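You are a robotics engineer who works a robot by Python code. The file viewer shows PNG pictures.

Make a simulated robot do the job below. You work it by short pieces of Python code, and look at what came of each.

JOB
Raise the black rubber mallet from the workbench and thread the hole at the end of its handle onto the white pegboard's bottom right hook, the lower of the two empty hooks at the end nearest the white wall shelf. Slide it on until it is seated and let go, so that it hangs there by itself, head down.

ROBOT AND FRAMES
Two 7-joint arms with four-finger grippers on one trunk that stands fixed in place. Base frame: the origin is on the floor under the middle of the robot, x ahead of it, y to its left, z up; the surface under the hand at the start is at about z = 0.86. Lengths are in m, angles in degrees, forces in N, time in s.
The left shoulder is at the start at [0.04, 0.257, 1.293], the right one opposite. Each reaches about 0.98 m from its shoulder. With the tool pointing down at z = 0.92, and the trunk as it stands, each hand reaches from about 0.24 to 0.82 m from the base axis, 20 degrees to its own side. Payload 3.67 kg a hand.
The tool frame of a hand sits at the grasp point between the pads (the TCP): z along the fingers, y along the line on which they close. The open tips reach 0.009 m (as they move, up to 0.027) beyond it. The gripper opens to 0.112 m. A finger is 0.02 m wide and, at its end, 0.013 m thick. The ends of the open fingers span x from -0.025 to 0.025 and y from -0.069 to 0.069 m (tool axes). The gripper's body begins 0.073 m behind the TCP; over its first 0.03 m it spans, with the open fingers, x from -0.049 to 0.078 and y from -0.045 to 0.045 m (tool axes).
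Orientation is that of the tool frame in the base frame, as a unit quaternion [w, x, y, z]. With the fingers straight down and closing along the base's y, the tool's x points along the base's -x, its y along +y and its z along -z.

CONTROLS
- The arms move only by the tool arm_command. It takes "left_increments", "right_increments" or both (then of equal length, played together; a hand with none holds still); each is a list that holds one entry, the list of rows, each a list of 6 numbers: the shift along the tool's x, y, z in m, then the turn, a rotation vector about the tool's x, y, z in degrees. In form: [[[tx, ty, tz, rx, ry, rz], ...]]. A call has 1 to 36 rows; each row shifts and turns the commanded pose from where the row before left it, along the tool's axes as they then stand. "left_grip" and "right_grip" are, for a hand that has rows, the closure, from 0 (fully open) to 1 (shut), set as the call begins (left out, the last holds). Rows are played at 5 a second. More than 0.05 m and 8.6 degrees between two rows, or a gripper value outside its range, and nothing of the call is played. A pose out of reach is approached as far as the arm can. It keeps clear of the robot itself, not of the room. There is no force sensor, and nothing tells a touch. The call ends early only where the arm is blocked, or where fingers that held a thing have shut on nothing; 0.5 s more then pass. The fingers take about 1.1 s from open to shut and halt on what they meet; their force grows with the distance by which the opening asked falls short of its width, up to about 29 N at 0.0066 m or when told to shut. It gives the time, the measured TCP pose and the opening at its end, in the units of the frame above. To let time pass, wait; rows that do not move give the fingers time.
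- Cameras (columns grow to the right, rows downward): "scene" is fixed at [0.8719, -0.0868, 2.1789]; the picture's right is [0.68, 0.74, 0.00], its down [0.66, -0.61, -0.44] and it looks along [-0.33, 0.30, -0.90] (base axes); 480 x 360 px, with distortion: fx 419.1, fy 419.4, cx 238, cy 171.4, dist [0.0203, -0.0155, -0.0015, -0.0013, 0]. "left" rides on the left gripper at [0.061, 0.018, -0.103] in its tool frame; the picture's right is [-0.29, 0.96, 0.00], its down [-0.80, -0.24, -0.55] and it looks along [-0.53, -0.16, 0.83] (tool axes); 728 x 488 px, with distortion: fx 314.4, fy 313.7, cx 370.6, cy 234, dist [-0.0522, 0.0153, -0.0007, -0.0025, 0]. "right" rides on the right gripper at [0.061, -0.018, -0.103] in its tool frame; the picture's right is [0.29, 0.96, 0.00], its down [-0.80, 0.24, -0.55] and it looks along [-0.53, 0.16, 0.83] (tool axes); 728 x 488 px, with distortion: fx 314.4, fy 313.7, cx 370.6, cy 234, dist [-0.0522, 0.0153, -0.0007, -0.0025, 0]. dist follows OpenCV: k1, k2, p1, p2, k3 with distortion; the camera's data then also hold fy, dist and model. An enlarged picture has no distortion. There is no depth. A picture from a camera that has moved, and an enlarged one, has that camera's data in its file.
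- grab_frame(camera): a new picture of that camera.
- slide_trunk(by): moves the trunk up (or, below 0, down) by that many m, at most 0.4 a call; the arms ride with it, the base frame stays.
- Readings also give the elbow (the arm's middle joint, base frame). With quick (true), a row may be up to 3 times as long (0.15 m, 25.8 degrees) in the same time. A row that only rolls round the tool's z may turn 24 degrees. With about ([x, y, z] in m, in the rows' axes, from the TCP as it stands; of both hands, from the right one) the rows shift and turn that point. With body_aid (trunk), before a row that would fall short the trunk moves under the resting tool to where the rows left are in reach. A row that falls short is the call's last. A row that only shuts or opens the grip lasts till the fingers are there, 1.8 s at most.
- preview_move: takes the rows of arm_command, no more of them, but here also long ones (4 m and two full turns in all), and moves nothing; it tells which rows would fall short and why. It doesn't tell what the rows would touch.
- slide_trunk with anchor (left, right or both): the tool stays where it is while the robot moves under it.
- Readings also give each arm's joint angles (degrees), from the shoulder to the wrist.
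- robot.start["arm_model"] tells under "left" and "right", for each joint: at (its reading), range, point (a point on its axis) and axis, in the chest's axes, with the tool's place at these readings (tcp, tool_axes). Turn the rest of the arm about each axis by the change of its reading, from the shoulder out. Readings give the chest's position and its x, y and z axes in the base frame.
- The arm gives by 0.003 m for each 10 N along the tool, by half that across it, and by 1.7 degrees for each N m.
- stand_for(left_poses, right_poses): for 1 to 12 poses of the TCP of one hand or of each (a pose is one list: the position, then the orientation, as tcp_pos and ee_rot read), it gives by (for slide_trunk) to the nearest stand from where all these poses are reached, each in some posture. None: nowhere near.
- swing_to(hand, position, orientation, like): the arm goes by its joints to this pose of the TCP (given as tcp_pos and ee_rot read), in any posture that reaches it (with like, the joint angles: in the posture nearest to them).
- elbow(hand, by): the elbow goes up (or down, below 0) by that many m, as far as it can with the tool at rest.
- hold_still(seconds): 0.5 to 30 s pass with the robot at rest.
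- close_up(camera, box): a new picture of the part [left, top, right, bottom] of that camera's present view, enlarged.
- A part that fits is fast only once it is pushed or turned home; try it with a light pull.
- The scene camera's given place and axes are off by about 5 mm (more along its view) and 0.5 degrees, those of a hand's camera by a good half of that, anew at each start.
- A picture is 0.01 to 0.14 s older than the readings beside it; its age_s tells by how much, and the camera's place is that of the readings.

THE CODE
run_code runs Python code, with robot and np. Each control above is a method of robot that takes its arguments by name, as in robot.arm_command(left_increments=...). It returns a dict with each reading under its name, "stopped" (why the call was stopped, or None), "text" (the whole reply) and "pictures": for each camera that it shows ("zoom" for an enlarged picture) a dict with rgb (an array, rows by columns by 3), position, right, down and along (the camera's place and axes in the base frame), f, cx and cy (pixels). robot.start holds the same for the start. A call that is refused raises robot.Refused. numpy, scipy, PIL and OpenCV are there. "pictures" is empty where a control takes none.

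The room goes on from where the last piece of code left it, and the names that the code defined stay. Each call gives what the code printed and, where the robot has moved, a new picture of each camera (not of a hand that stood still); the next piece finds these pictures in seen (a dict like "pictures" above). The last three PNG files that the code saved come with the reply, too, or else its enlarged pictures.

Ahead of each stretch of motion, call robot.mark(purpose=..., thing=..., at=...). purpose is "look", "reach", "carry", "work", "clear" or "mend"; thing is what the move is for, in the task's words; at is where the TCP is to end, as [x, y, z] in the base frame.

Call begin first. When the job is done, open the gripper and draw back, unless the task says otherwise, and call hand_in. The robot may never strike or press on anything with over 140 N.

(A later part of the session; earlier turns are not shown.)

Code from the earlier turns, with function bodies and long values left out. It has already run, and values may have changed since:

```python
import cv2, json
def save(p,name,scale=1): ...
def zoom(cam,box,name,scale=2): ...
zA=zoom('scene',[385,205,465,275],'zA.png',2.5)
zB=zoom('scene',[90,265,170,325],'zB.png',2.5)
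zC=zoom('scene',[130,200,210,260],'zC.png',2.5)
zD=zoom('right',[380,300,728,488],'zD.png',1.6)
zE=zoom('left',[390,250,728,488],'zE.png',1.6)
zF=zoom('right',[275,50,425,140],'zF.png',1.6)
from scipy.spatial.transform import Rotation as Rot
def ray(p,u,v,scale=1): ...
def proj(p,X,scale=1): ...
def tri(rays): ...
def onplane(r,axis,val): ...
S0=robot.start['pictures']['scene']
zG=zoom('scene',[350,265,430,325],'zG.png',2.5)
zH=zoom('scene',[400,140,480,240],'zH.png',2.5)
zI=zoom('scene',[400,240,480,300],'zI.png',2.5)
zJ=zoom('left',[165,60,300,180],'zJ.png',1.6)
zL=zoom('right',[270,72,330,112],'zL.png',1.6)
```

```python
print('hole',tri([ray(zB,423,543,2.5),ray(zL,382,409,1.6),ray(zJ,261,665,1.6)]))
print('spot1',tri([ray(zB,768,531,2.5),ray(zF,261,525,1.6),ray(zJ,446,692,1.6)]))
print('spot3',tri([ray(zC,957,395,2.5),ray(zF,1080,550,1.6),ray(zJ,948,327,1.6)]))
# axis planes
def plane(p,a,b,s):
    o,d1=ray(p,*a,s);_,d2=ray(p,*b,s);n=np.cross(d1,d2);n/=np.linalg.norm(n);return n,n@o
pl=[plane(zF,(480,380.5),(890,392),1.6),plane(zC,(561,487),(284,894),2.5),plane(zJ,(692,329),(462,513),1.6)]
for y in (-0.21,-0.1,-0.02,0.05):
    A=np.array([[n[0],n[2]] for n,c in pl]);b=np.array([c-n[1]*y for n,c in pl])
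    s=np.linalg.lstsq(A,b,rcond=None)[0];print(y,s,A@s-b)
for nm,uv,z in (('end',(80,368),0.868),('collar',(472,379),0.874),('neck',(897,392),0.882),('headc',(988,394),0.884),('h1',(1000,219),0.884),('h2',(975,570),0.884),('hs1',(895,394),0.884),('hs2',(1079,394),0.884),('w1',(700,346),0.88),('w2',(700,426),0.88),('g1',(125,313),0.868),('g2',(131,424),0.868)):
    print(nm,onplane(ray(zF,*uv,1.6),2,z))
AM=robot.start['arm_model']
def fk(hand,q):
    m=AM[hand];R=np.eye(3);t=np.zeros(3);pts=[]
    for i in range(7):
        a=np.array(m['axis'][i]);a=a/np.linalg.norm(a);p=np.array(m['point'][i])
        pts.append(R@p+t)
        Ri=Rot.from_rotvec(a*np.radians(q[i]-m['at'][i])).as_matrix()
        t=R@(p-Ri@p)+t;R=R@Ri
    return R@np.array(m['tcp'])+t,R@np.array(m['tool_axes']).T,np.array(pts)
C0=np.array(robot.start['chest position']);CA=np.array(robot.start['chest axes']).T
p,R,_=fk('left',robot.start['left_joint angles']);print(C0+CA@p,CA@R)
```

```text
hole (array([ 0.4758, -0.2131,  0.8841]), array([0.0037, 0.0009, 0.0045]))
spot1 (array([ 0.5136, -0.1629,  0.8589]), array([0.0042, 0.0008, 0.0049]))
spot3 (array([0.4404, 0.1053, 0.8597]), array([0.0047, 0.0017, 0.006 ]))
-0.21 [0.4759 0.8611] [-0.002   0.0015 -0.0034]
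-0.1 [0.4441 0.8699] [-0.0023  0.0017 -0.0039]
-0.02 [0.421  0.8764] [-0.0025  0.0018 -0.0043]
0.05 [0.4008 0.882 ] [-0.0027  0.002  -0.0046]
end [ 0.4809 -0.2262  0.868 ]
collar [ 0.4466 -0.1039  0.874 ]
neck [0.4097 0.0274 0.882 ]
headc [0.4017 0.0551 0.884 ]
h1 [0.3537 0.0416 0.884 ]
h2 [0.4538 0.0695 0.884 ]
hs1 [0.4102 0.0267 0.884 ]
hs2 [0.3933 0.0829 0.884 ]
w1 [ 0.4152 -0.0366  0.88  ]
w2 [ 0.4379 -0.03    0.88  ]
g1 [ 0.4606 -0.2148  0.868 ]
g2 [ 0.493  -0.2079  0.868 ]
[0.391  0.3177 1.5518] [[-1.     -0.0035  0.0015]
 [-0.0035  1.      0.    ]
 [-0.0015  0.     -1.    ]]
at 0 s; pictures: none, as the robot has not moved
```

```python
from scipy.optimize import least_squares
def quat(R):
    q=Rot.from_matrix(R).as_quat();return [float(q[3]),float(q[0]),float(q[1]),float(q[2])]
def qmat(q): return Rot.from_quat([q[1],q[2],q[3],q[0]]).as_matrix()
def ik(hand,P,R,q0,dz=0,w=1e-5):
    rg=np.array(AM[hand]['range'])
    def f(q):
        p,Rr,_=fk(hand,q)
        return np.r_[C0+[0,0,dz]+CA@p-P,0.3*Rot.from_matrix(CA@Rr@R.T).as_rotvec(),w*(q-q0)]
    s=least_squares(f,np.clip(q0,rg[:,0]+.1,rg[:,1]-.1),bounds=(rg[:,0],rg[:,1]),max_nfev=40)
    return s.x,np.linalg.norm(s.fun[:6])
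def frame(x,z):
    z=np.array(z,float);z/=np.linalg.norm(z);x=np.array(x,float);x-=z*(x@z);x/=np.linalg.norm(x)
    return np.stack([x,np.cross(z,x),z],1)
Hh=np.array([0.477,-0.2125,0.868]);Hd=np.array([0.402,0.055,0.884]);u=(Hd-Hh)/np.linalg.norm(Hd-Hh)
G=Hh+0.195*u+[0,0,0.009]
def poses(sg):
    out=[(G,frame(sg*u,[0,0,-1])),(G+[0,0,0.12],frame(sg*u,[0,0,-1]))]
    for th,h in ((62,[0.878,0.2974,1.482]),(62,[0.896,0.2974,1.447]),(30,[0.902,0.2974,1.44]),(2,[0.915,0.2974,1.437]),(2,[0.953,0.2974,1.435])):
        t=np.radians(th);a=np.array([np.cos(t),0,-np.sin(t)]);d=np.array([-np.sin(t),0,-np.cos(t)])
        out.append((np.array(h)+0.195*d-0.009*a,frame(sg*d,a)))
    return out
for sg in (1,-1):
    ps=poses(sg)
    print(sg,robot.stand_for(left_poses=[list(map(float,p))+quat(R) for p,R in ps])['text'])
    for q0 in (robot.start['left_joint angles'],[30,20,0,80,0,0,0],[60,40,-60,80,60,40,0]):
        q=np.array(q0,float)
        for p,R in ps:
            q,e=ik('left',p,R,q);print('  ',p,np.round(q),round(e,4),C0+fk('left',q)[2][3])
        print()
```

```text
1 by: 0.0
   [ 0.4244 -0.0251  0.8882] [-66. 147.  47. 125.  90. -44.  10.] 0.1258 [0.3286 0.4279 1.3997]
   [ 0.4244 -0.0251  1.0082] [-66. 147.  61. 123.  99. -59.   9.] 0.0758 [0.3283 0.4241 1.4066]
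   [0.7016 0.2974 1.3984] [-45. 139.  64.  75. 106. -79.  30.] 0.0 [0.2503 0.4647 1.4848]
   [0.7196 0.2974 1.3634] [-48. 139.  63.  75. 105. -76.  30.] 0.0 [0.261  0.4634 1.4738]
   [0.7967 0.2974 1.2756] [-60. 130.  62.  91.  60. -43.  59.] 0.0 [0.2628 0.5055 1.4053]
   [0.8992 0.2974 1.2424] [-66. 147.  43.  73.  -7. -33. 134.] 0.0001 [0.3285 0.4294 1.3977]
   [0.9372 0.2974 1.2404] [-66. 147.  43.  70.  -7. -28. 134.] 0.0328 [0.3285 0.4293 1.3979]

   [ 0.4244 -0.0251  0.8882] [  31.   13.  -56.  105.   34. -109.  -12.] 0.0 [0.2326 0.3098 1.0034]
   [ 0.4244 -0.0251  1.0082] [  49.   16.  -60.  111.   55. -115.    2.] 0.0 [0.3097 0.3275 1.0788]
   [0.7016 0.2974 1.3984] [  86.   30.  -34.   75.   50. -114.   22.] 0.0 [0.3541 0.4151 1.2998]
   [0.7196 0.2974 1.3634] [  83.   30.  -35.   75.   49. -111.   22.] 0.0 [0.3533 0.4164 1.282 ]
   [0.7967 0.2974 1.2756] [ 60.  37. -33.  91.  32. -71.  28.] 0.0 [0.3052 0.4548 1.1738]
   [0.8992 0.2974 1.2424] [ 52.  26. -29.  73.   3. -30.  35.] 0.0 [0.3128 0.3958 1.1201]
   [0.9372 0.2974 1.2404] [ 58.  22. -31.  61.   4. -25.  33.] 0.0 [0.337  0.3727 1.1446]

   [ 0.4244 -0.0251  0.8882] [ 71.  23. -97. 105.  69. -81.  10.] 0.0 [0.3562 0.3634 1.1821]
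   [ 0.4244 -0.0251  1.0082] [ 79.  24. -88. 111.  80. -91.  12.] 0.0 [0.3668 0.3715 1.2319]
   [0.7016 0.2974 1.3984] [106.  42. -71.  75.  79. -98.  30.] 0.0 [0.3053 0.4703 1.3825]
   [0.7196 0.2974 1.3634] [103.  42. -72.  75.  77. -95.  30.] 0.0 [0.3094 0.4706 1.3685]
   [0.7967 0.2974 1.2756] [ 87.  52. -74.  91.  49. -57.  46.] 0.0 [0.2812 0.5131 1.2922]
   [0.8992 0.2974 1.2424] [ 70.  40. -64.  73.  -1. -30.  71.] 0.0 [0.3144 0.46   1.2085]
   [0.9372 0.2974 1.2404] [ 73.  34. -64.  61.  -1. -25.  70.] 0.0 [0.3383 0.4265 1.216 ]

-1 by: 0.0
   [ 0.4244 -0.0251  0.8882] [-66. 147.  46. 119. 103. -43. 172.] 0.135 [0.3286 0.4284 1.3991]
   [ 0.4244 -0.0251  1.0082] [-66. 147.  59. 117. 109. -58. 172.] 0.0928 [0.3284 0.4245 1.4056]
   [0.7016 0.2974 1.3984] [-25. 147.  22.  75. 152. -59. 172.] 0.1018 [0.1928 0.4375 1.5547]
   [0.7196 0.2974 1.3634] [-29. 147.  22.  75. 152. -55. 172.] 0.0997 [0.2097 0.4374 1.544 ]
   [0.7967 0.2974 1.2756] [-35. 147.  15.  89. 154.  -3. 172.] 0.0724 [0.2361 0.4404 1.5214]
   [0.8992 0.2974 1.2424] [-66. 147.  40.  73. 164.  32. 144.] 0.0176 [0.3283 0.4303 1.3966]
   [0.9372 0.2974 1.2404] [-66. 147.  41.  70. 164.  27. 144.] 0.0365 [0.3284 0.43   1.397 ]

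   [ 0.4244 -0.0251  0.8882] [   0.  -23.  -26.  105.  -22. -114.  124.] 0.0 [0.0712 0.1064 0.9758]
   [ 0.4244 -0.0251  1.0082] [  -0.  -23.  -31.  116.  -25. -115.  124.] 0.069 [0.0675 0.1042 0.9765]
   [0.7016 0.2974 1.3984] [  87.  -23.   37.   75.  -49. -115.  151.] 0.0 [0.3712 0.1378 1.3053]
   [0.7196 0.2974 1.3634] [  84.  -23.   38.   75.  -47. -112.  152.] 0.0 [0.3711 0.1373 1.2858]
   [0.7967 0.2974 1.2756] [ 58. -23.  28.  91. -19. -78. 153.] 0.0 [0.3334 0.1334 1.1429]
   [0.8992 0.2974 1.2424] [ 53. -18.  30.  73.   7. -35. 140.] 0.0 [0.3271 0.1638 1.1121]
   [0.9372 0.2974 1.2404] [ 58. -14.  31.  61.   8. -29. 140.] 0.0 [0.3477 0.1861 1.1379]

   [ 0.4244 -0.0251  0.8882] [  0. -23. -26. 105. 158. 114. -56.] 0.0 [0.0713 0.1066 0.9757]
   [ 0.4244 -0.0251  1.0082] [ -0. -23. -31. 116. 155. 115. -56.] 0.0691 [0.0675 0.1042 0.9765]
   [0.7016 0.2974 1.3984] [ 87. -23.  38.  75. 131. 115. -29.] 0.0 [0.3712 0.1378 1.3054]
   [0.7196 0.2974 1.3634] [ 84. -23.  38.  75. 133. 112. -28.] 0.0 [0.3711 0.1373 1.2859]
   [0.7967 0.2974 1.2756] [ 58. -23.  28.  91. 161.  78. -27.] 0.0 [0.3334 0.1334 1.143 ]
   [0.8992 0.2974 1.2424] [ 84.  43. -90.  72. 164.  30. 104.] 0.0234 [0.3173 0.4714 1.2645]
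   [0.9372 0.2974 1.2404] [ 111.   25. -145.   60.  164.   27.  152.] 0.0134 [0.3524 0.3873 1.3895]
at 0 s; pictures: scene
```

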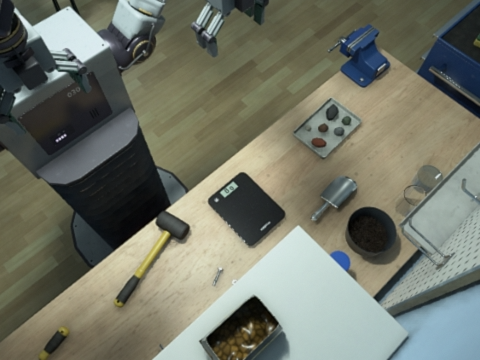

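```python
st=dict(robot.start)
def cur(hand='left'):
    return np.array(st[hand+'_tcp_pos']),qmat(st[hand+'_ee_rot'])
def rows_from(poses,P0,R0):
    rows=[]
    for P,R in poses:
        rows.append([float(v) for v in np.r_[R0.T@(P-P0),np.degrees(Rot.from_matrix(R0.T@R).as_rotvec())]])
        P0,R0=P,R
    return rows
n_=np.array([0,0,-1.]);n_-=u*(n_@u);RG=frame(u,n_)
PRE=G-0.11*RG[:,2]
print(RG,PRE)
print(robot.preview_move(left_increments=[rows_from([(PRE,RG),(G,RG)],*cur())])['text'])
qa=np.array(robot.start['left_joint angles'])
for q0 in ([80,25,-90,110,80,-90,12],[60,40,-70,110,80,-90,12],[40,60,-50,110,80,-90,12],[100,25,-110,110,80,-90,12]):
    qb,e=ik('left',PRE,RG,np.array(q0,float));print(qb,e,C0+fk('left',qb)[2][3])
qb,e=ik('left',PRE,RG,np.array([80,25,-90,110,80,-90,12],float))
for t in np.linspace(0,1,9):
    p,R,pts=fk('left',qa+(qb-qa)*t);print(C0+p,R[:,2],C0+pts[3],C0+pts[5])
```

```text
[[-0.2695  0.9629 -0.0155]
 [ 0.9613  0.27    0.0554]
 [ 0.0575  0.     -0.9983]] [ 0.4262 -0.0311  0.998 ]
left hand would fall short: row 1, 2 (row 1: joint 1, 2 at its end (1 is at the shoulder); short by 0.148 m and 17.0 degrees; another posture of the arm reaches the last pose; with body_aid the robot looks for a place from which the rows are in reach)
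[ 80.1516  21.1448 -90.8521 107.4388  80.6071 -91.7789  12.1261] 1.558129447531511e-07 [0.3735 0.353  1.2363]
[  68.915    20.328   -80.3016  107.4385   72.2442 -100.9112    9.9116] 6.470858377253272e-07 [0.3591 0.3487 1.1773]
[  64.1366   19.3796  -75.8258  107.4384   68.4012 -104.7679    8.5003] 3.4732644099115866e-05 [0.3505 0.3436 1.1527]
[  92.2309   19.8482 -102.1881  107.4391   89.3303  -81.6695   13.0147] 2.7887689115761527e-07 [0.3803 0.3459 1.3013]
[0.3903 0.3173 1.5533] [ 0.0044  0.0011 -1.    ] [0.0712 0.462  1.5788] [0.3894 0.317  1.7748]
[0.3907 0.4557 1.4943] [ 0.0536 -0.1379 -0.989 ] [0.0353 0.5335 1.5123] [0.3788 0.4862 1.7134]
[0.3992 0.5344 1.3869] [ 0.048  -0.277  -0.9597] [0.0272 0.5832 1.4265] [0.3886 0.5957 1.5994]
[0.4281 0.5356 1.2624] [-0.0108 -0.393  -0.9195] [0.0514 0.6065 1.3368] [0.4305 0.6226 1.4661]
[0.4693 0.4626 1.1549] [-0.1082 -0.4506 -0.8861] [0.105  0.6014 1.2593] [0.4933 0.5624 1.3511]
[0.5016 0.3374 1.0831] [-0.2079 -0.4219 -0.8825] [0.1782 0.5689 1.2071] [0.5477 0.4309 1.2786]
[0.5056 0.1927 1.045 ] [-0.2545 -0.304  -0.9181] [0.2569 0.5127 1.1871] [0.562  0.2601 1.2483]
[0.4762 0.0616 1.0233] [-0.1958 -0.1268 -0.9724] [0.3261 0.4385 1.1991] [0.5196 0.0897 1.2387]
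[ 0.427  -0.031   0.9992] [-0.0126  0.0565 -0.9983] [0.3735 0.353  1.2363] [ 0.4298 -0.0435  1.2204]
at 0 s; pictures: scene
```

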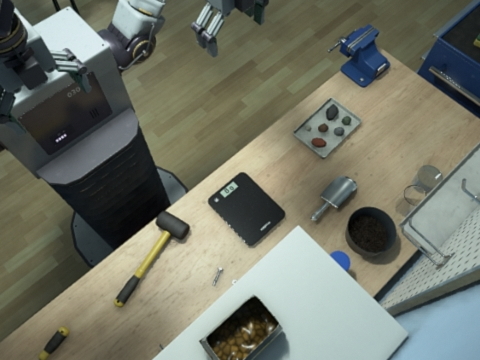

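```python
def upd(r):
    for k,v in r.items():
        if k not in('pictures','text'): st[k]=v
    print(r['text'])
L=lambda a:[float(v) for v in a]
robot.mark(purpose='reach',thing='black rubber mallet',at=L(G))
r=robot.swing_to(hand='left',position=L(PRE),orientation=quat(RG),like=L(qb));upd(r)
```

```text
Traceback (most recent call last):
  File "code10", line 8, in <module>
    r=robot.swing_to(hand='left',position=L(PRE),orientation=quat(RG),like=L(qb));upd(r)
Refused: it found no way there; nothing moved
at 0 s; pictures: scene
```

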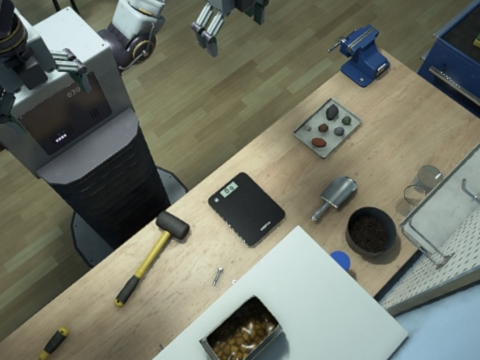

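```python
from scipy.spatial.transform import Slerp
def bez(ctrl,t):
    c=[np.array(p,float) for p in ctrl]
    while len(c)>1: c=[a*(1-t)+b*t for a,b in zip(c[:-1],c[1:])]
    return c[0]
def slerp(Ra,Rb,t): return Ra@Rot.from_rotvec(t*Rot.from_matrix(Ra.T@Rb).as_rotvec()).as_matrix()
P0,Rc=cur()
for mid in ([0.45,0.35,1.1],[0.45,0.5,1.1],[0.55,0.35,1.15],[0.42,0.65,1.1],[0.65,0.3,1.2],[0.3,0.6,1.1]):
    ps=[(bez([P0,mid,PRE],t),slerp(Rc,RG,t)) for t in np.linspace(0,1,31)[1:]]
    print(mid,robot.preview_move(left_increments=[rows_from(ps,P0,Rc)])['text'])
def dev(qa,qb,hand='left'):
    pa=fk(hand,qa)[0];pb=fk(hand,qb)[0];d=(pb-pa)/np.linalg.norm(pb-pa)
    return max(np.linalg.norm(np.cross(fk(hand,qa+(qb-qa)*t)[0]-pa,d)) for t in np.linspace(0,1,21))
for q0 in ([40,15,-60,110,50,-110,0],[80,25,-90,110,80,-90,12],[120,15,-130,110,110,-60,12],[140,0,-150,110,130,-50,12]):
    q,e=ik('left',PRE,RG,np.array(q0,float));print(np.round(q),e,dev(qa,q))
for Pm,t in (([0.45,0.3,1.15],.6),([0.45,0.2,1.1],.75),([0.48,0.35,1.2],.5),([0.45,0.1,1.05],.9)):
  for q0 in ([50,50,-50,100,90,-100,12],[80,50,-80,100,90,-90,12],[110,50,-110,100,110,-70,12]):
    q,e=ik('left',np.array(Pm),slerp(Rc,RG,t),np.array(q0,float));print(Pm,np.round(q),round(e,4),dev(qa,q))
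```

```text
[0.45, 0.35, 1.1] left hand would fall short: row 26, 27, 28, 29, 30 (row 26: joint 1, 2 at its end (1 is at the shoulder); short by 0.014 m and 1.0 degrees; another posture of the arm reaches the last pose; with body_aid the robot looks for a place from which the rows are in reach)
[0.45, 0.5, 1.1] left hand would fall short: row 27, 28, 29, 30 (row 27: joint 1, 2 at its end (1 is at the shoulder); short by 0.014 m and 1.0 degrees; another posture of the arm reaches the last pose; with body_aid the robot looks for a place from which the rows are in reach)
[0.55, 0.35, 1.15] left hand would fall short: row 26, 27, 28, 29, 30 (row 26: joint 1, 2 at its end (1 is at the shoulder); short by 0.019 m and 2.0 degrees; another posture of the arm reaches the last pose; with body_aid the robot looks for a place from which the rows are in reach)
[0.42, 0.65, 1.1] left hand would fall short: row 28, 29, 30 (row 28: joint 1, 2 at its end (1 is at the shoulder); short by 0.029 m and 2.0 degrees; another posture of the arm reaches the last pose; with body_aid the robot looks for a place from which the rows are in reach)
[0.65, 0.3, 1.2] left hand would fall short: row 25, 26, 27, 28, 29, 30 (row 25: joint 1, 2 at its end (1 is at the shoulder); short by 0.018 m and 2.0 degrees; another posture of the arm reaches the last pose; with body_aid the robot looks for a place from which the rows are in reach)
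[0.3, 0.6, 1.1] every row is in reach
[  51.   15.  -64.  107.   56. -115.    3.] 7.227377670951191e-07 0.39378566932986986
[ 80.  21. -91. 107.  81. -92.  12.] 1.558129447531511e-07 0.34913238942332275
[ 117.    9. -125.  107.  111.  -59.    9.] 2.4239392751924485e-07 0.29076523687980366
[ 130.   -2. -136.  107.  130.  -46.   -1.] 5.213641007385247e-07 0.25900847275650146
[0.45, 0.3, 1.15] [  59.   65.  -44.  122.   88. -114.    7.] 0.0 0.21722801219552987
[0.45, 0.3, 1.15] [  87.   71.  -75.  122.   95. -103.    7.] 0.0 0.23245704891723357
[0.45, 0.3, 1.15] [ 120.   70. -111.  122.  102.  -93.    5.] 0.0 0.2488988661862722
[0.45, 0.2, 1.1] [  60.   51.  -53.  122.   80. -112.    8.] 0.0 0.2649608994791227
[0.45, 0.2, 1.1] [ 84.  57. -79. 122.  90. -99.   9.] 0.0 0.26432479542692777
[0.45, 0.2, 1.1] [ 117.   55. -114.  122.  101.  -83.    7.] 0.0 0.26195720881316475
[0.48, 0.35, 1.2] [  71.   67.  -50.  113.   92. -115.    6.] 0.0 0.22023616570647092
[0.48, 0.35, 1.2] [  90.   71.  -72.  113.   97. -108.    5.] 0.0 0.23254076863851575
[0.48, 0.35, 1.2] [ 123.   71. -109.  113.  104.  -99.    4.] 0.0 0.2503165101369032
[0.45, 0.1, 1.05] [  62.   37.  -64.  117.   73. -110.    5.] 0.0 0.3157096866723021
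[0.45, 0.1, 1.05] [ 82.  42. -85. 117.  85. -95.   8.] 0.0 0.3021575697071473
[0.45, 0.1, 1.05] [ 111.   38. -115.  117.  100.  -76.    7.] 0.0 0.28160597242869
at 0 s; pictures: scene
```

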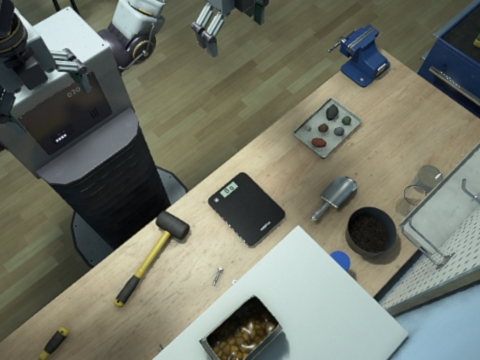

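```python
rest=[(G,RG),(PRE,RG)]+poses(1)[2:]
for mid in ([0.41,0.14,1.27],[0.36,0.2,1.2],[0.33,0.3,1.2],[0.3,0.3,1.2],[0.35,0.4,1.15],[0.3,0.4,1.15],[0.3,0.5,1.1],[0.3,0.6,1.1]):
    ps=[(bez([P0,mid,PRE],t),slerp(Rc,RG,t)) for t in np.linspace(0,1,25)[1:]]
    print(mid,robot.preview_move(left_increments=[rows_from(ps+rest,P0,Rc)])['text'])
```

```text
[0.41, 0.14, 1.27] left hand would fall short: row 19, 20, 21, 22, 23, 24, 25, 26, 27, 31 (row 19: joint 1, 2 at its end (1 is at the shoulder); short by 0.013 m and 1.0 degrees; another posture of the arm reaches the last pose; with body_aid the robot looks for a place from which the rows are in reach)
[0.36, 0.2, 1.2] left hand would fall short: row 20, 21, 22, 23, 24, 25, 26, 27, 31 (row 20: joint 1, 2 at its end (1 is at the shoulder); short by 0.017 m and 2.0 degrees; another posture of the arm reaches the last pose; with body_aid the robot looks for a place from which the rows are in reach)
[0.33, 0.3, 1.2] left hand would fall short: row 21, 22, 23, 24, 25, 26, 27, 31 (row 21: joint 1, 2 at its end (1 is at the shoulder); short by 0.018 m and 2.0 degrees; another posture of the arm reaches the last pose; with body_aid the robot looks for a place from which the rows are in reach)
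[0.3, 0.3, 1.2] left hand would fall short: row 21, 22, 23, 24, 25, 26, 27, 31 (row 21: joint 1, 2 at its end (1 is at the shoulder); short by 0.017 m and 2.0 degrees; another posture of the arm reaches the last pose; with body_aid the robot looks for a place from which the rows are in reach)
[0.35, 0.4, 1.15] left hand would fall short: row 22, 23, 24, 25, 26, 27, 31 (row 22: joint 1, 2 at its end (1 is at the shoulder); short by 0.037 m and 3.0 degrees; another posture of the arm reaches the last pose; with body_aid the robot looks for a place from which the rows are in reach)
[0.3, 0.4, 1.15] left hand would fall short: row 22, 23, 24, 25, 26, 27, 31 (row 22: joint 1, 2 at its end (1 is at the shoulder); short by 0.036 m and 3.0 degrees; another posture of the arm reaches the last pose; with body_aid the robot looks for a place from which the rows are in reach)
[0.3, 0.5, 1.1] left hand would fall short: row 22, 23, 24, 25, 26, 27, 31 (row 22: joint 1, 2 at its end (1 is at the shoulder); short by 0.024 m and 2.0 degrees; another posture of the arm reaches the last pose; with body_aid the robot looks for a place from which the rows are in reach)
[0.3, 0.6, 1.1] every row is in reach
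at 0 s; pictures: scene
```

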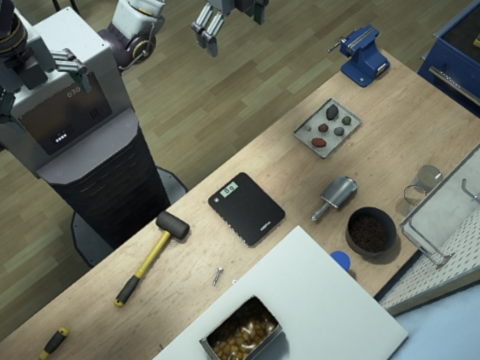

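```python
def arcpath(ctrl,Ra,Rb,n,ease=True):
    ts=np.linspace(0,1,400);pts=np.array([bez(ctrl,t) for t in ts]);s=np.r_[0,np.cumsum(np.linalg.norm(np.diff(pts,axis=0),axis=1))]
    w=np.ones(n)
    if ease and n>=6: w[[0,-1]]=0.35;w[[1,-2]]=0.75
    f=np.cumsum(w)/w.sum()
    return [(bez(ctrl,np.interp(k*s[-1],s,ts)),slerp(Ra,Rb,k)) for k in f],s[-1]
for mid in ([0.3,0.6,1.1],[0.3,0.6,1.2],[0.3,0.6,1.3],[0.3,0.55,1.2],[0.27,0.6,1.2],[0.3,0.65,1.2],[0.33,0.65,1.2],[0.27,0.55,1.2],[0.3,0.7,1.2],[0.35,0.7,1.2]):
    ps,ln=arcpath([P0,mid,PRE],Rc,RG,22)
    print(mid,round(ln,3),robot.preview_move(left_increments=[rows_from(ps+rest,P0,Rc)])['text'][:90])
```

```text
[0.3, 0.6, 1.1] 0.853 every row is in reach
[0.3, 0.6, 1.2] 0.827 left hand would fall short: row 19, 20, 21, 22, 23, 24, 25, 29 (row 19: joint 1, 2 at its 
[0.3, 0.6, 1.3] 0.808 left hand would fall short: row 19, 20, 21, 22, 23, 24, 25, 29 (row 19: joint 1, 2 at its 
[0.3, 0.55, 1.2] 0.799 left hand would fall short: row 19, 20, 21, 22, 23, 24, 25, 29 (row 19: joint 1, 2 at its 
[0.27, 0.6, 1.2] 0.833 every row is in reach
[0.3, 0.65, 1.2] 0.858 every row is in reach
[0.33, 0.65, 1.2] 0.854 left hand would fall short: row 19, 20, 21, 22, 23, 24, 25, 29 (row 19: joint 1, 2 at its 
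[0.27, 0.55, 1.2] 0.804 left hand would fall short: row 19, 20, 21, 22, 23, 24, 25, 29 (row 19: joint 1, 2 at its 
[0.3, 0.7, 1.2] 0.891 every row is in reach
[0.35, 0.7, 1.2] 0.885 every row is in reach
at 0 s; pictures: scene
```

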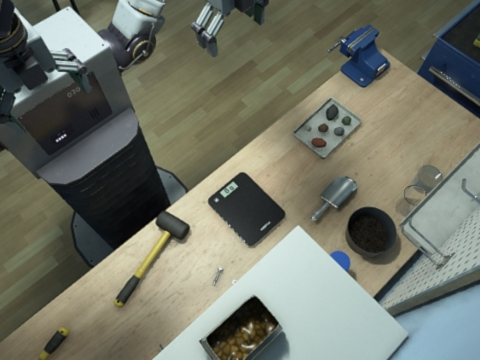

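```python
def plen(qa,qb,hand='left'):
    p=np.array([fk(hand,qa+(qb-qa)*t)[0] for t in np.linspace(0,1,21)]);return np.linalg.norm(np.diff(p,axis=0),axis=1).sum()
res=[]
for Pm in ([0.42,0.3,1.15],[0.42,0.35,1.15],[0.4,0.3,1.2],[0.45,0.3,1.25],[0.38,0.3,1.12],[0.47,0.25,1.2],[0.45,0.38,1.15]):
  for pitch in (0,20):
    Rm=Rot.from_euler('y',-pitch,degrees=True).as_matrix()@slerp(Rc,RG,0.5)
    for q0 in ([20,60,-10,110,90,-110,12],[50,55,-45,110,90,-100,12]):
        q,e=ik('left',np.array(Pm),Rm,np.array(q0,float))
        if e<1e-3: res.append((plen(qa,q)+np.linalg.norm(PRE-Pm),dev(qa,q),Pm,pitch,np.round(q)))
for x in sorted(res,key=lambda x:x[0]):
    if x[1]<0.22: print(x)
```

```text
(np.float64(0.9042687361820643), np.float64(0.15997575835784933), [0.4, 0.3, 1.2], 20, array([  33.,   66.,   -8.,  141.,   80., -114.,   17.]))
(np.float64(0.9092364771100321), np.float64(0.16615367712543436), [0.4, 0.3, 1.2], 20, array([ 56.,  83., -33., 141.,  89., -98.,  18.]))
(np.float64(0.9217245119241468), np.float64(0.12967228668691572), [0.42, 0.35, 1.15], 20, array([   9.,   65.,   10.,  139.,   71., -108.,    4.]))
(np.float64(0.9323231571670745), np.float64(0.16942543567631133), [0.42, 0.3, 1.15], 20, array([  25.,   66.,   -9.,  140.,   72., -108.,   14.]))
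(np.float64(0.9470189081134998), np.float64(0.18203631082683275), [0.42, 0.3, 1.15], 20, array([ 52.,  82., -39., 140.,  81., -92.,  18.]))
(np.float64(0.9480959340598378), np.float64(0.17299596739101533), [0.38, 0.3, 1.12], 0, array([  33.,   67.,  -21.,  135.,   86., -115.,   17.]))
(np.float64(0.9503439124321928), np.float64(0.12633673934352233), [0.45, 0.38, 1.15], 20, array([  10.,   67.,    9.,  132.,   71., -105.,   -1.]))
(np.float64(0.9540617636638791), np.float64(0.1919059206872258), [0.4, 0.3, 1.2], 0, array([  66.,   71.,  -44.,  128.,   99., -115.,   19.]))
(np.float64(0.954067279252203), np.float64(0.1919098609799725), [0.4, 0.3, 1.2], 0, array([  66.,   71.,  -44.,  128.,   99., -115.,   19.]))
(np.float64(0.9576395501964012), np.float64(0.1806002332027442), [0.38, 0.3, 1.12], 0, array([  50.,   76.,  -41.,  135.,   91., -105.,   18.]))
(np.float64(0.9634615953856636), np.float64(0.16345288552244328), [0.42, 0.35, 1.15], 20, array([ 55.,  94., -44., 139.,  85., -83.,   9.]))
(np.float64(0.9712179397849772), np.float64(0.19887677810684312), [0.45, 0.3, 1.25], 20, array([  58.,   64.,  -27.,  130.,   82., -115.,   15.]))
(np.float64(0.971575438467585), np.float64(0.19974257715938729), [0.45, 0.3, 1.25], 20, array([  64.,   68.,  -34.,  130.,   85., -111.,   16.]))
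(np.float64(0.9745796718473991), np.float64(0.16859625189715496), [0.42, 0.35, 1.15], 0, array([  40.,   71.,  -23.,  126.,   88., -115.,    8.]))
(np.float64(0.9754584017124036), np.float64(0.19780367608991378), [0.42, 0.3, 1.15], 0, array([  51.,   66.,  -35.,  127.,   89., -115.,   16.]))
(np.float64(0.9776830148616249), np.float64(0.19952567250753422), [0.42, 0.3, 1.15], 0, array([  56.,   68.,  -40.,  127.,   90., -112.,   16.]))
(np.float64(0.9862859542800078), np.float64(0.17692977289821316), [0.42, 0.35, 1.15], 0, array([  53.,   77.,  -39.,  126.,   92., -109.,    8.]))
(np.float64(0.9873161955041423), np.float64(0.15647437255621957), [0.45, 0.38, 1.15], 20, array([ 49.,  93., -39., 132.,  85., -83.,   4.]))
(np.float64(1.0195246915281215), np.float64(0.1754347549449243), [0.45, 0.38, 1.15], 0, array([  42.,   70.,  -25.,  119.,   85., -115.,    2.]))
(np.float64(1.0303463602709144), np.float64(0.18287370347117723), [0.45, 0.38, 1.15], 0, array([  54.,   76.,  -39.,  119.,   90., -109.,    2.]))
at 0 s; pictures: none, as the robot has not moved
```

```python
Pm=np.array([0.42,0.3,1.16]);Rm=Rot.from_euler('y',-12,degrees=True).as_matrix()@slerp(Rc,RG,0.55)
qm,e=ik('left',Pm,Rm,np.array([42,60,-28,133,80,-110,15.]));print(qm,e,dev(qa,qm))
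robot.mark(purpose='reach',thing='black rubber mallet',at=L(G))
r=robot.swing_to(hand='left',position=L(Pm),orientation=quat(Rm),like=L(qm));upd(r)
P1,R1=cur()
ps,ln=arcpath([P1,[0.43,0.05,1.08],PRE],R1,RG,11)
pv=robot.preview_move(left_increments=[rows_from(ps+rest,P1,R1)])['text'];print(pv)
if pv.startswith('every'):
    r=robot.arm_command(left_increments=[rows_from(ps,P1,R1)],left_grip=0.4);upd(r)
```

```text
[  40.7395   68.2629  -23.0338  134.7598   81.1881 -110.3146   12.0498] 5.088014878765254e-07 0.18126516391136344
clock: 5.9
left_tcp_pos: [0.4207, 0.3004, 1.1579]
left_ee_rot: [0.082, 0.344, 0.934, 0.044]
left_gripper_width: 0.1121
left_joint angles: [40.9, 68.5, -22.9, 135.4, 81.8, -110.6, 12.9]
left_elbow: [0.1557, 0.5773, 1.2078]
right_tcp_pos: [0.3493, -0.0423, 1.6053]
right_ee_rot: [0.0, -0.001, 1.0, 0.0]
right_gripper_width: 0.1119
right_joint angles: [168.2, 14.6, -118.1, 70.7, -19.3, 115.2, -127.1]
right_elbow: [0.1261, -0.319, 1.6309]
trunk travel left (down, up): [-0.414, 0.1]
chest position: [0.003, 0.0017, 1.2927]
chest axes: [[1.0, 0.0, -0.0031], [0.0, 1.0, -0.0014], [0.0031, 0.0014, 1.0]]
every row is in reach
clock: 8.9
left_tcp_pos: [0.4257, -0.0322, 0.9995]
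left_ee_rot: [-0.02, 0.606, 0.795, 0.019]
left_gripper_width: 0.0676
left_joint angles: [73.0, 20.9, -83.9, 108.7, 75.1, -98.1, 11.7]
left_elbow: [0.3646, 0.3519, 1.1973]
right_tcp_pos: [0.3502, -0.0469, 1.6054]
right_ee_rot: [0.0, -0.001, 1.0, 0.001]
right_gripper_width: 0.1119
right_joint angles: [168.3, 14.6, -118.1, 70.7, -19.2, 115.2, -127.0]
right_elbow: [0.1262, -0.3152, 1.6303]
left joints allow a turn about the tool's z of: [180.0, -160.0]
trunk travel left (down, up): [-0.414, 0.1]
chest position: [0.0045, -0.0002, 1.2919]
chest axes: [[1.0, -0.0001, -0.0038], [0.0001, 1.0, 0.0002], [0.0038, -0.0002, 1.0]]
at 9 s; pictures: scene, left
```

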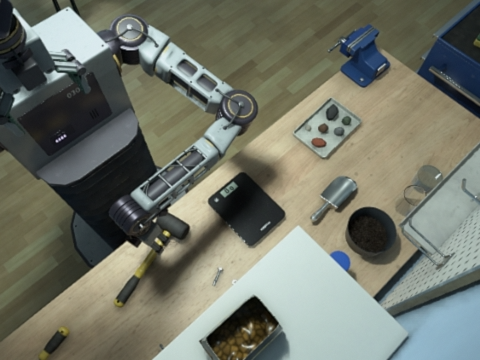

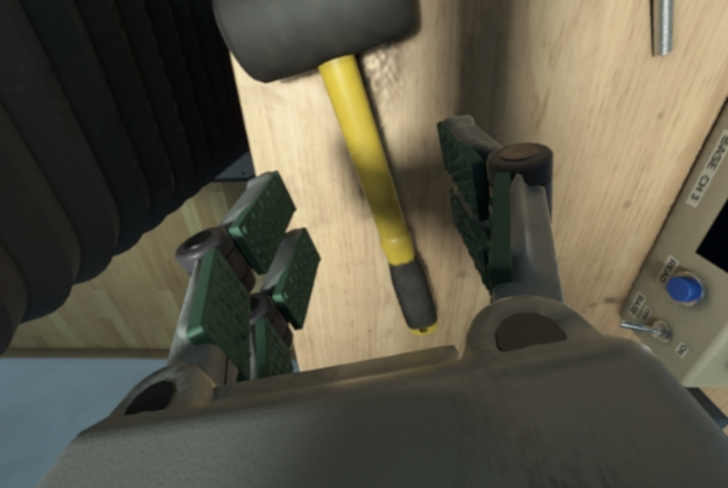

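```python
L1=seen['left']
zM=zoom('left',[360,265,482,347],'zM.png',1.6)
zN=zoom('left',[250,40,490,200],'zN.png',1.6)
zO=zoom('scene',[106,290,136,312],'zO.png',2.5)
print({a:b for a,b in zM.items() if a!='rgb'});print(zO['f'],zL['f'])
for s in (0,0.11,0.195,0.245): print(s,proj(zM,Hh+s*u,1.6),proj(zN,Hh+s*u,1.6))
```

```text
{'position': array([0.4261, 0.0267, 1.1058]), 'right': array([ 0.9996, -0.0252, -0.0127]), 'down': array([-0.0153, -0.8618,  0.5071]), 'along': array([-0.0237, -0.5067, -0.8618]), 'f': 1817.8, 'cx': 67.1, 'cy': -180.1, 'age_s': 0.083}
6308.2 3655.1
0 [644.0734 470.9674] [ 854.6465 1322.1632]
0.11 [ 408.1842 -317.2164] [734.8462 921.8709]
0.195 [  140.8314 -1210.5307] [599.0666 468.1863]
0.245 [  -74.1593 -1928.8857] [489.8801 103.3578]
at 9 s; pictures: zM.png, zN.png, zO.png
```

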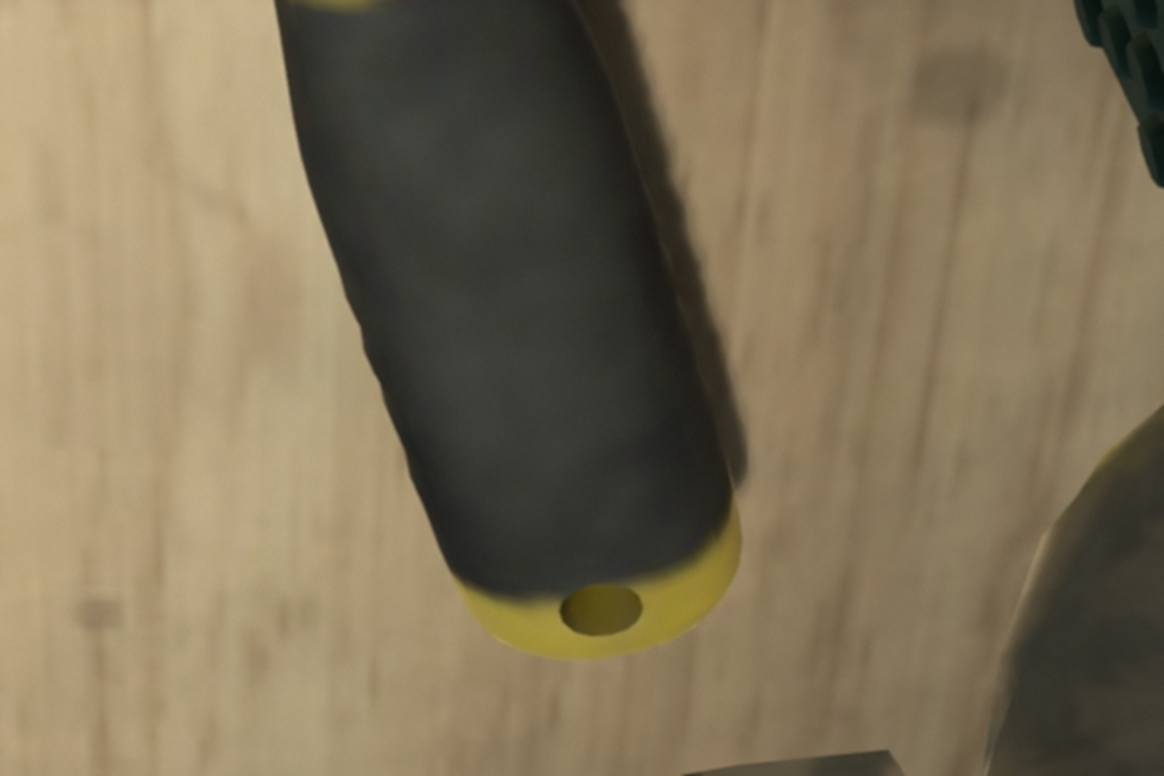

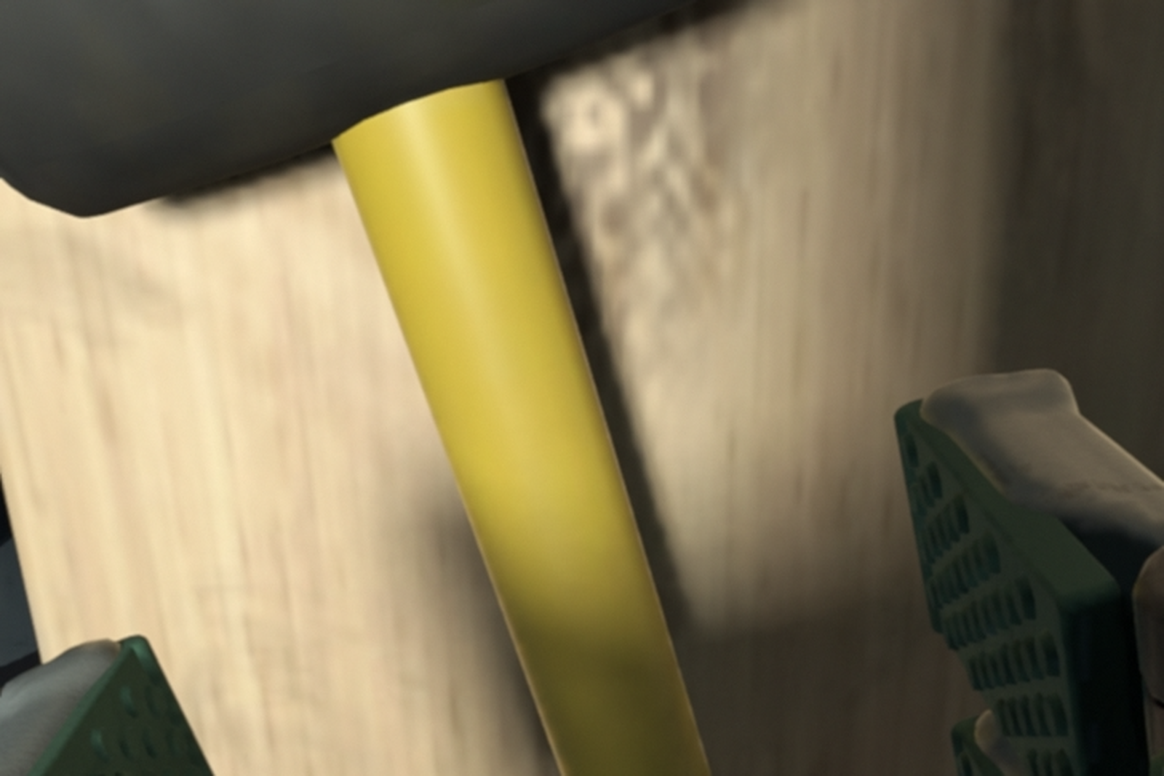

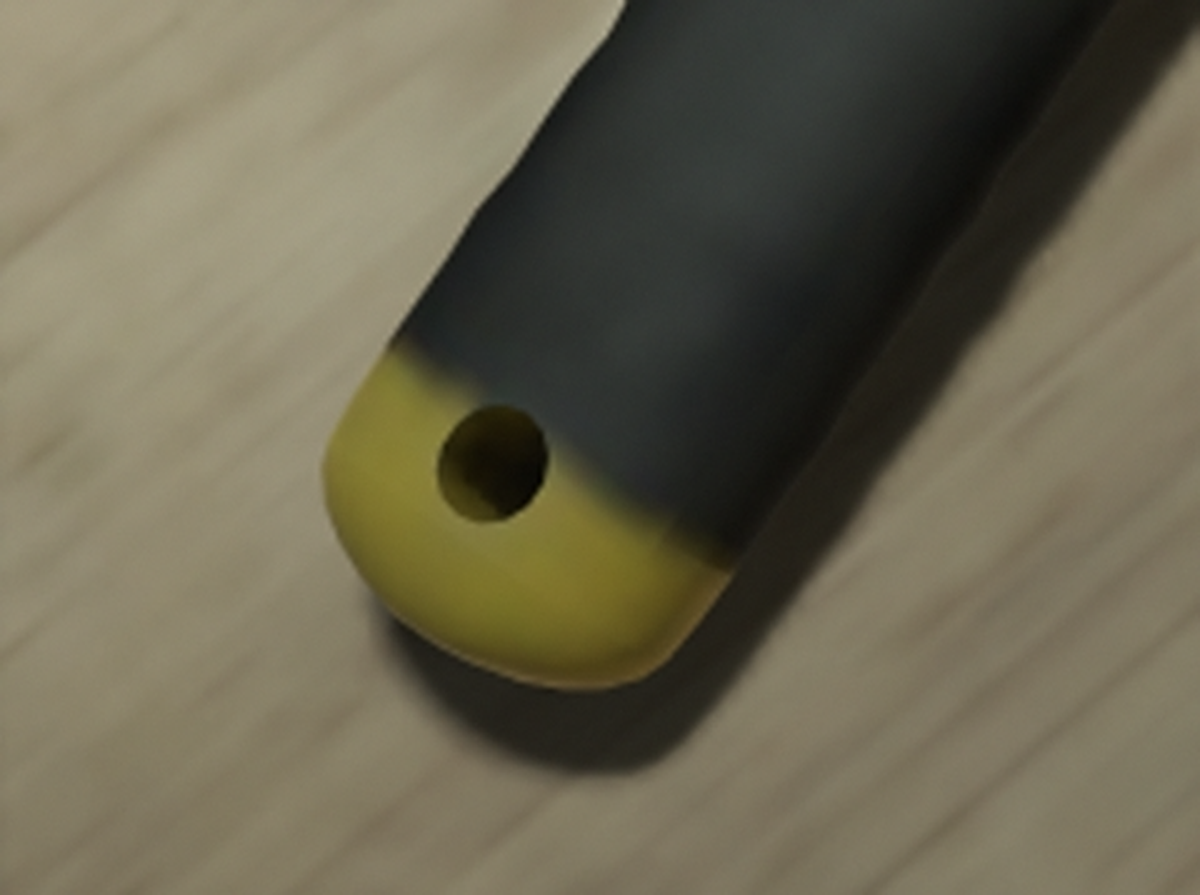

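```python
zP=zoom('left',[200,150,350,250],'zP.png',1.6)
zQ=zoom('left',[400,100,550,200],'zQ.png',1.6)
zR=zoom('scene',[110,195,200,262],'zR.png',2.5)
P2,R2=cur()
w=st['left_gripper_width']/2
for sx in (1,-1):
  for sy in (-1,1):
    X=P2+R2@[0.025*sx,sy*w,0.021]
    print(sx,sy,proj(zP,X,1.6),proj(zQ,X,1.6),proj(zR,X,2.5))
```

```text
1 -1 [642.0954 165.4897] [-886.559   555.2685] [476.7017 424.2518]
1 1 [1871.9321 -202.6903] [320.9841 193.7625] [719.446  579.2061]
-1 -1 [976.4334 854.5464] [-558.2816 1231.8345] [340.4246 610.9692]
-1 1 [2009.595   604.2238] [456.1516 986.0495] [584.5746 770.4595]
at 9 s; pictures: zP.png, zQ.png, zR.png
```

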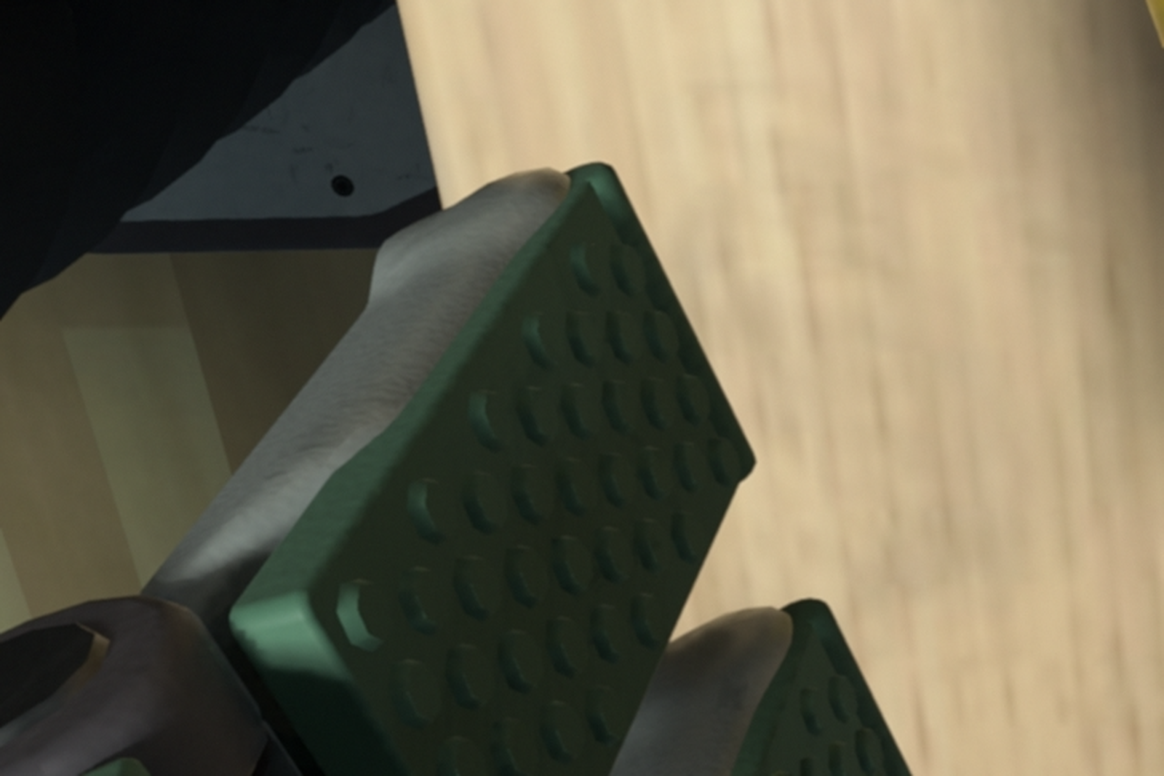

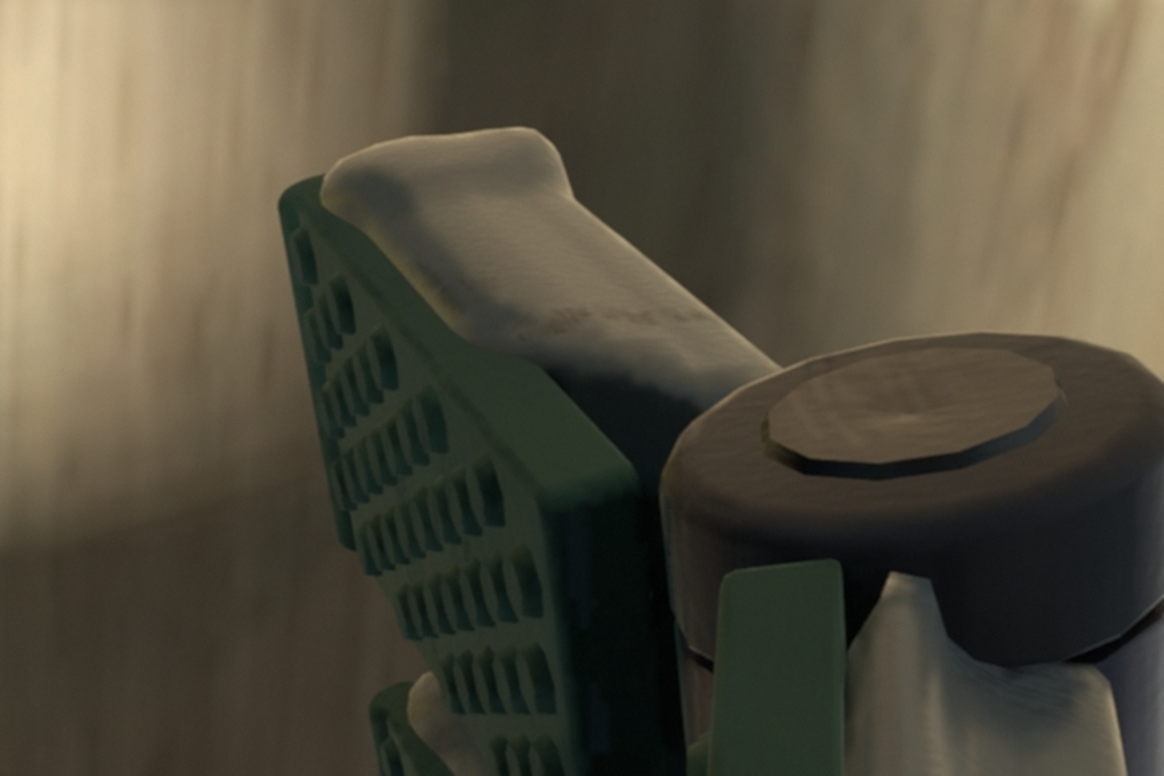

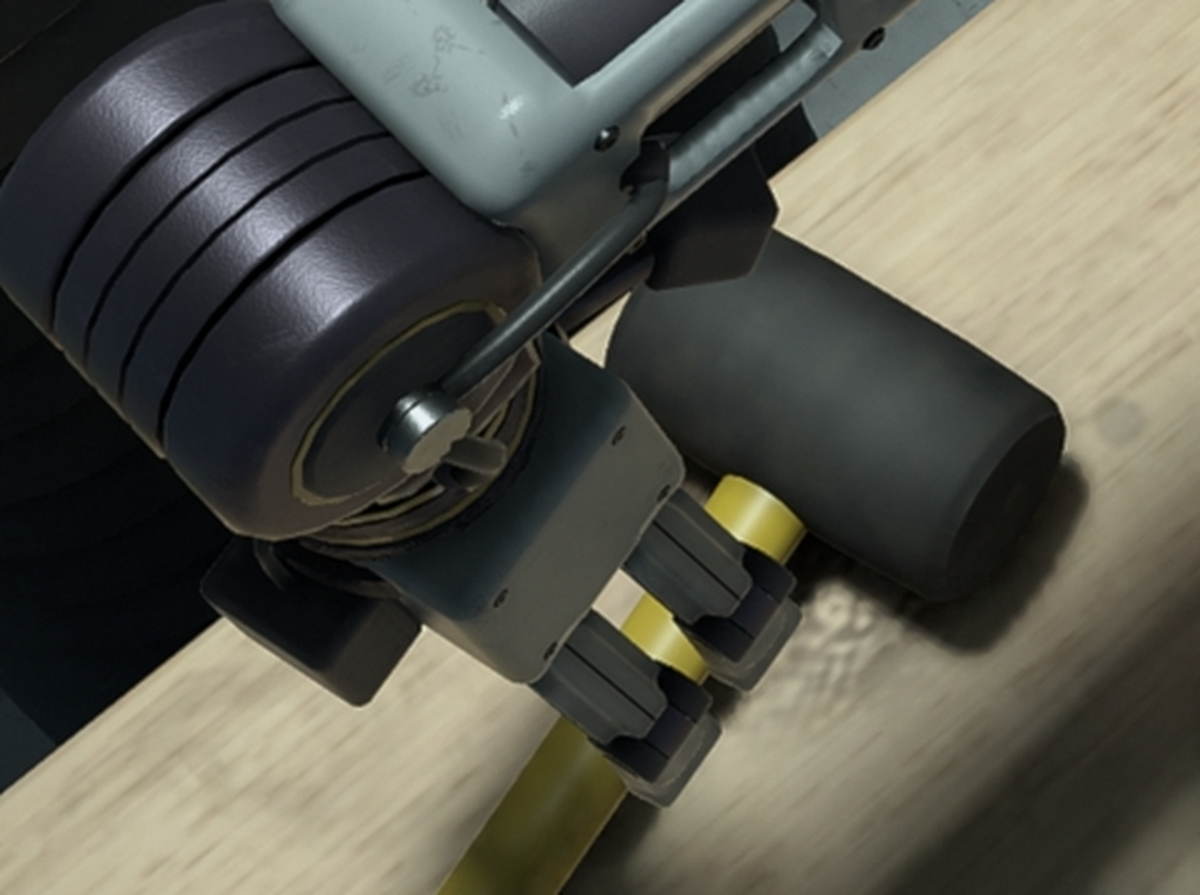

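```python
CAL={'scene':np.zeros(6),'left':np.zeros(6),'right':np.zeros(6)}
def corr(p,c,e=None):
    M=np.stack([p['right'],p['down'],p['along']],1)
    U,_,Vt=np.linalg.svd(M);M=U@Vt
    if e is not None: c=c+e
    M2=M@Rot.from_rotvec(c[3:]).as_matrix()
    q={k:v for k,v in p.items()};q['position']=np.array(p['position'])+M@c[:3];q['right'],q['down'],q['along']=M2.T
    return q
# obs: (cam, viewid, pic, scale, uv, point)
OBS=[('scene',None,zB,2.5,(423,543),'hole'),('right','R0',zL,1.6,(382,409),'hole'),('left','L0',zJ,1.6,(261,665),'hole'),('left','L1',zM,1.6,(601,609),'hole'),
('scene',None,zB,2.5,(768,531),'s1'),('right','R0',zF,1.6,(261,525),'s1'),('left','L0',zJ,1.6,(446,692),'s1'),('left','L1',zM,1.6,(958,85),'s1'),
('scene',None,zB,2.5,(187,451),'s2'),('right','R0',zF,1.6,(70,151),'s2'),('left','L0',zJ,1.6,(151,538),'s2'),('left','L1',zM,1.6,(99,612),'s2'),
('scene',None,zC,2.5,(957,395),'s3'),('right','R0',zF,1.6,(1080,550),'s3'),('left','L0',zJ,1.6,(948,327),'s3'),
('scene',None,zC,2.5,(1104,29),'s4'),('left','L0',zJ,1.6,(1097,138),'s4'),
('scene',None,zC,2.5,(641,607),'k'),('left','L1',zN,1.6,(596,117),'k'),
('right','R0',zD,1.6,(57,244),'pc'),('left','L0',zE,1.6,(72,244),'pc'),
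('right','R0',zD,1.6,(89,285),'scr'),('left','L0',zE,1.6,(109,277),'scr'),('scene',None,zG,2.5,(470,607),'scr'),
('scene',None,zR,2.5,(800,622),'f1'),('scene',None,zR,2.5,(668,806),'f2'),('left','L1',zQ,1.6,(535,128),'f1'),
('left','L1',zP,1.6,(608,165),'f3'),('left','L1',zQ,1.6,(279,200),'f4')]
def ba(OBS,extra=None):
    names=sorted({o[5] for o in OBS if o[5] not in('f1','f2','f3','f4')});views=sorted({o[1] for o in OBS if o[1] and o[1]!='L1'})
    X0=[tri([ray(o[2],*o[4],o[3]) for o in OBS if o[5]==n])[0] for n in names]
    def un(x):
        cal=dict(zip(('scene','left','right'),x[:18].reshape(3,6)));ve=dict(zip(views,x[20:20+6*len(views)].reshape(-1,6)))
        X=dict(zip(names,x[20+6*len(views):].reshape(-1,3)));tz=0.021+x[18];th=0.013+x[19]
        X['f1']=P2+R2@[.025,w+th,tz];X['f2']=P2+R2@[-.025,w+th,tz];X['f3']=P2+R2@[.025,-w,tz];X['f4']=P2+R2@[.025,w,tz]
        return cal,ve,X
    def f(x):
        cal,ve,X=un(x);r=[]
        for c,v,p,s,uv,n in OBS:
            r+=list((proj(corr(p,cal[c],ve.get(v)),X[n],s)-uv)/(6 if n[0]=='f' else 2.5))
        r+=list(cal['scene']/[.005,.005,.008,.008,.008,.008])
        for h in('left','right'): r+=list(cal[h]/[.003,.003,.004,.005,.005,.005])
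        for v in views: r+=list(ve[v]/[.0015,.0015,.0015,.002,.002,.002])
        r+=[x[18]/.002,x[19]/.001]
        return np.array(r)
    s=least_squares(f,np.r_[np.zeros(20+6*len(views)),np.ravel(X0)],x_scale=1e-3)
    print('cost',s.cost,'max',np.abs(s.fun).max(),s.x[18:20]);return un(s.x)
CAL,VE,X=ba(OBS);print(CAL);print(X)
pl=[plane(corr(zF,CAL['right'],VE['R0']),(480,380.5),(890,392),1.6),plane(corr(zC,CAL['scene']),(561,487),(284,894),2.5),plane(corr(zJ,CAL['left'],VE['L0']),(692,329),(462,513),1.6),plane(corr(zN,CAL['left']),(418,110),(636,775),1.6)]
ax=[]
for y in (-0.21,-0.1,-0.02,0.05):
    A=np.array([[n[0],n[2]] for n,c in pl]);b=np.array([c-n[1]*y for n,c in pl])
    s=np.linalg.lstsq(A,b,rcond=None)[0];print(y,s,A@s-b);ax.append([s[0],y,s[1]])
```

```text
cost 5.174786475885073 max 1.077828332649782 [ 0.0004 -0.0001]
{'scene': array([-0.0005, -0.0001,  0.0045,  0.0009, -0.0068, -0.0008]), 'left': array([ 0.0021, -0.0003, -0.0003,  0.0002, -0.0007, -0.0004]), 'right': array([-0.    , -0.0007, -0.0038,  0.0035,  0.0007, -0.0054])}
{'hole': array([ 0.4723, -0.2161,  0.8842]), 'k': array([0.4268, 0.021 , 0.8588]), 'pc': array([0.9831, 0.2332, 1.115 ]), 's1': array([ 0.5101, -0.1654,  0.859 ]), 's2': array([ 0.417 , -0.244 ,  0.8588]), 's3': array([0.4359, 0.1027, 0.8588]), 's4': array([0.3913, 0.1827, 0.8583]), 'scr': array([0.978 , 0.2595, 1.1572]), 'f1': array([0.4639, 0.0054, 0.9798]), 'f2': array([ 0.4772, -0.0427,  0.9771]), 'f3': array([ 0.3863, -0.0159,  0.9793]), 'f4': array([0.4515, 0.002 , 0.9797])}
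-0.21 [0.4715 0.8697] [ 0.0001  0.0004  0.0012 -0.0015]
-0.1 [0.4396 0.8776] [ 0.0002  0.0001  0.0009 -0.0009]
-0.02 [0.4164 0.8833] [ 0.0003 -0.0001  0.0007 -0.0004]
0.05 [0.3961 0.8883] [ 0.0003 -0.0002  0.0005  0.    ]
at 9 s; pictures: none, as the robot has not moved
```

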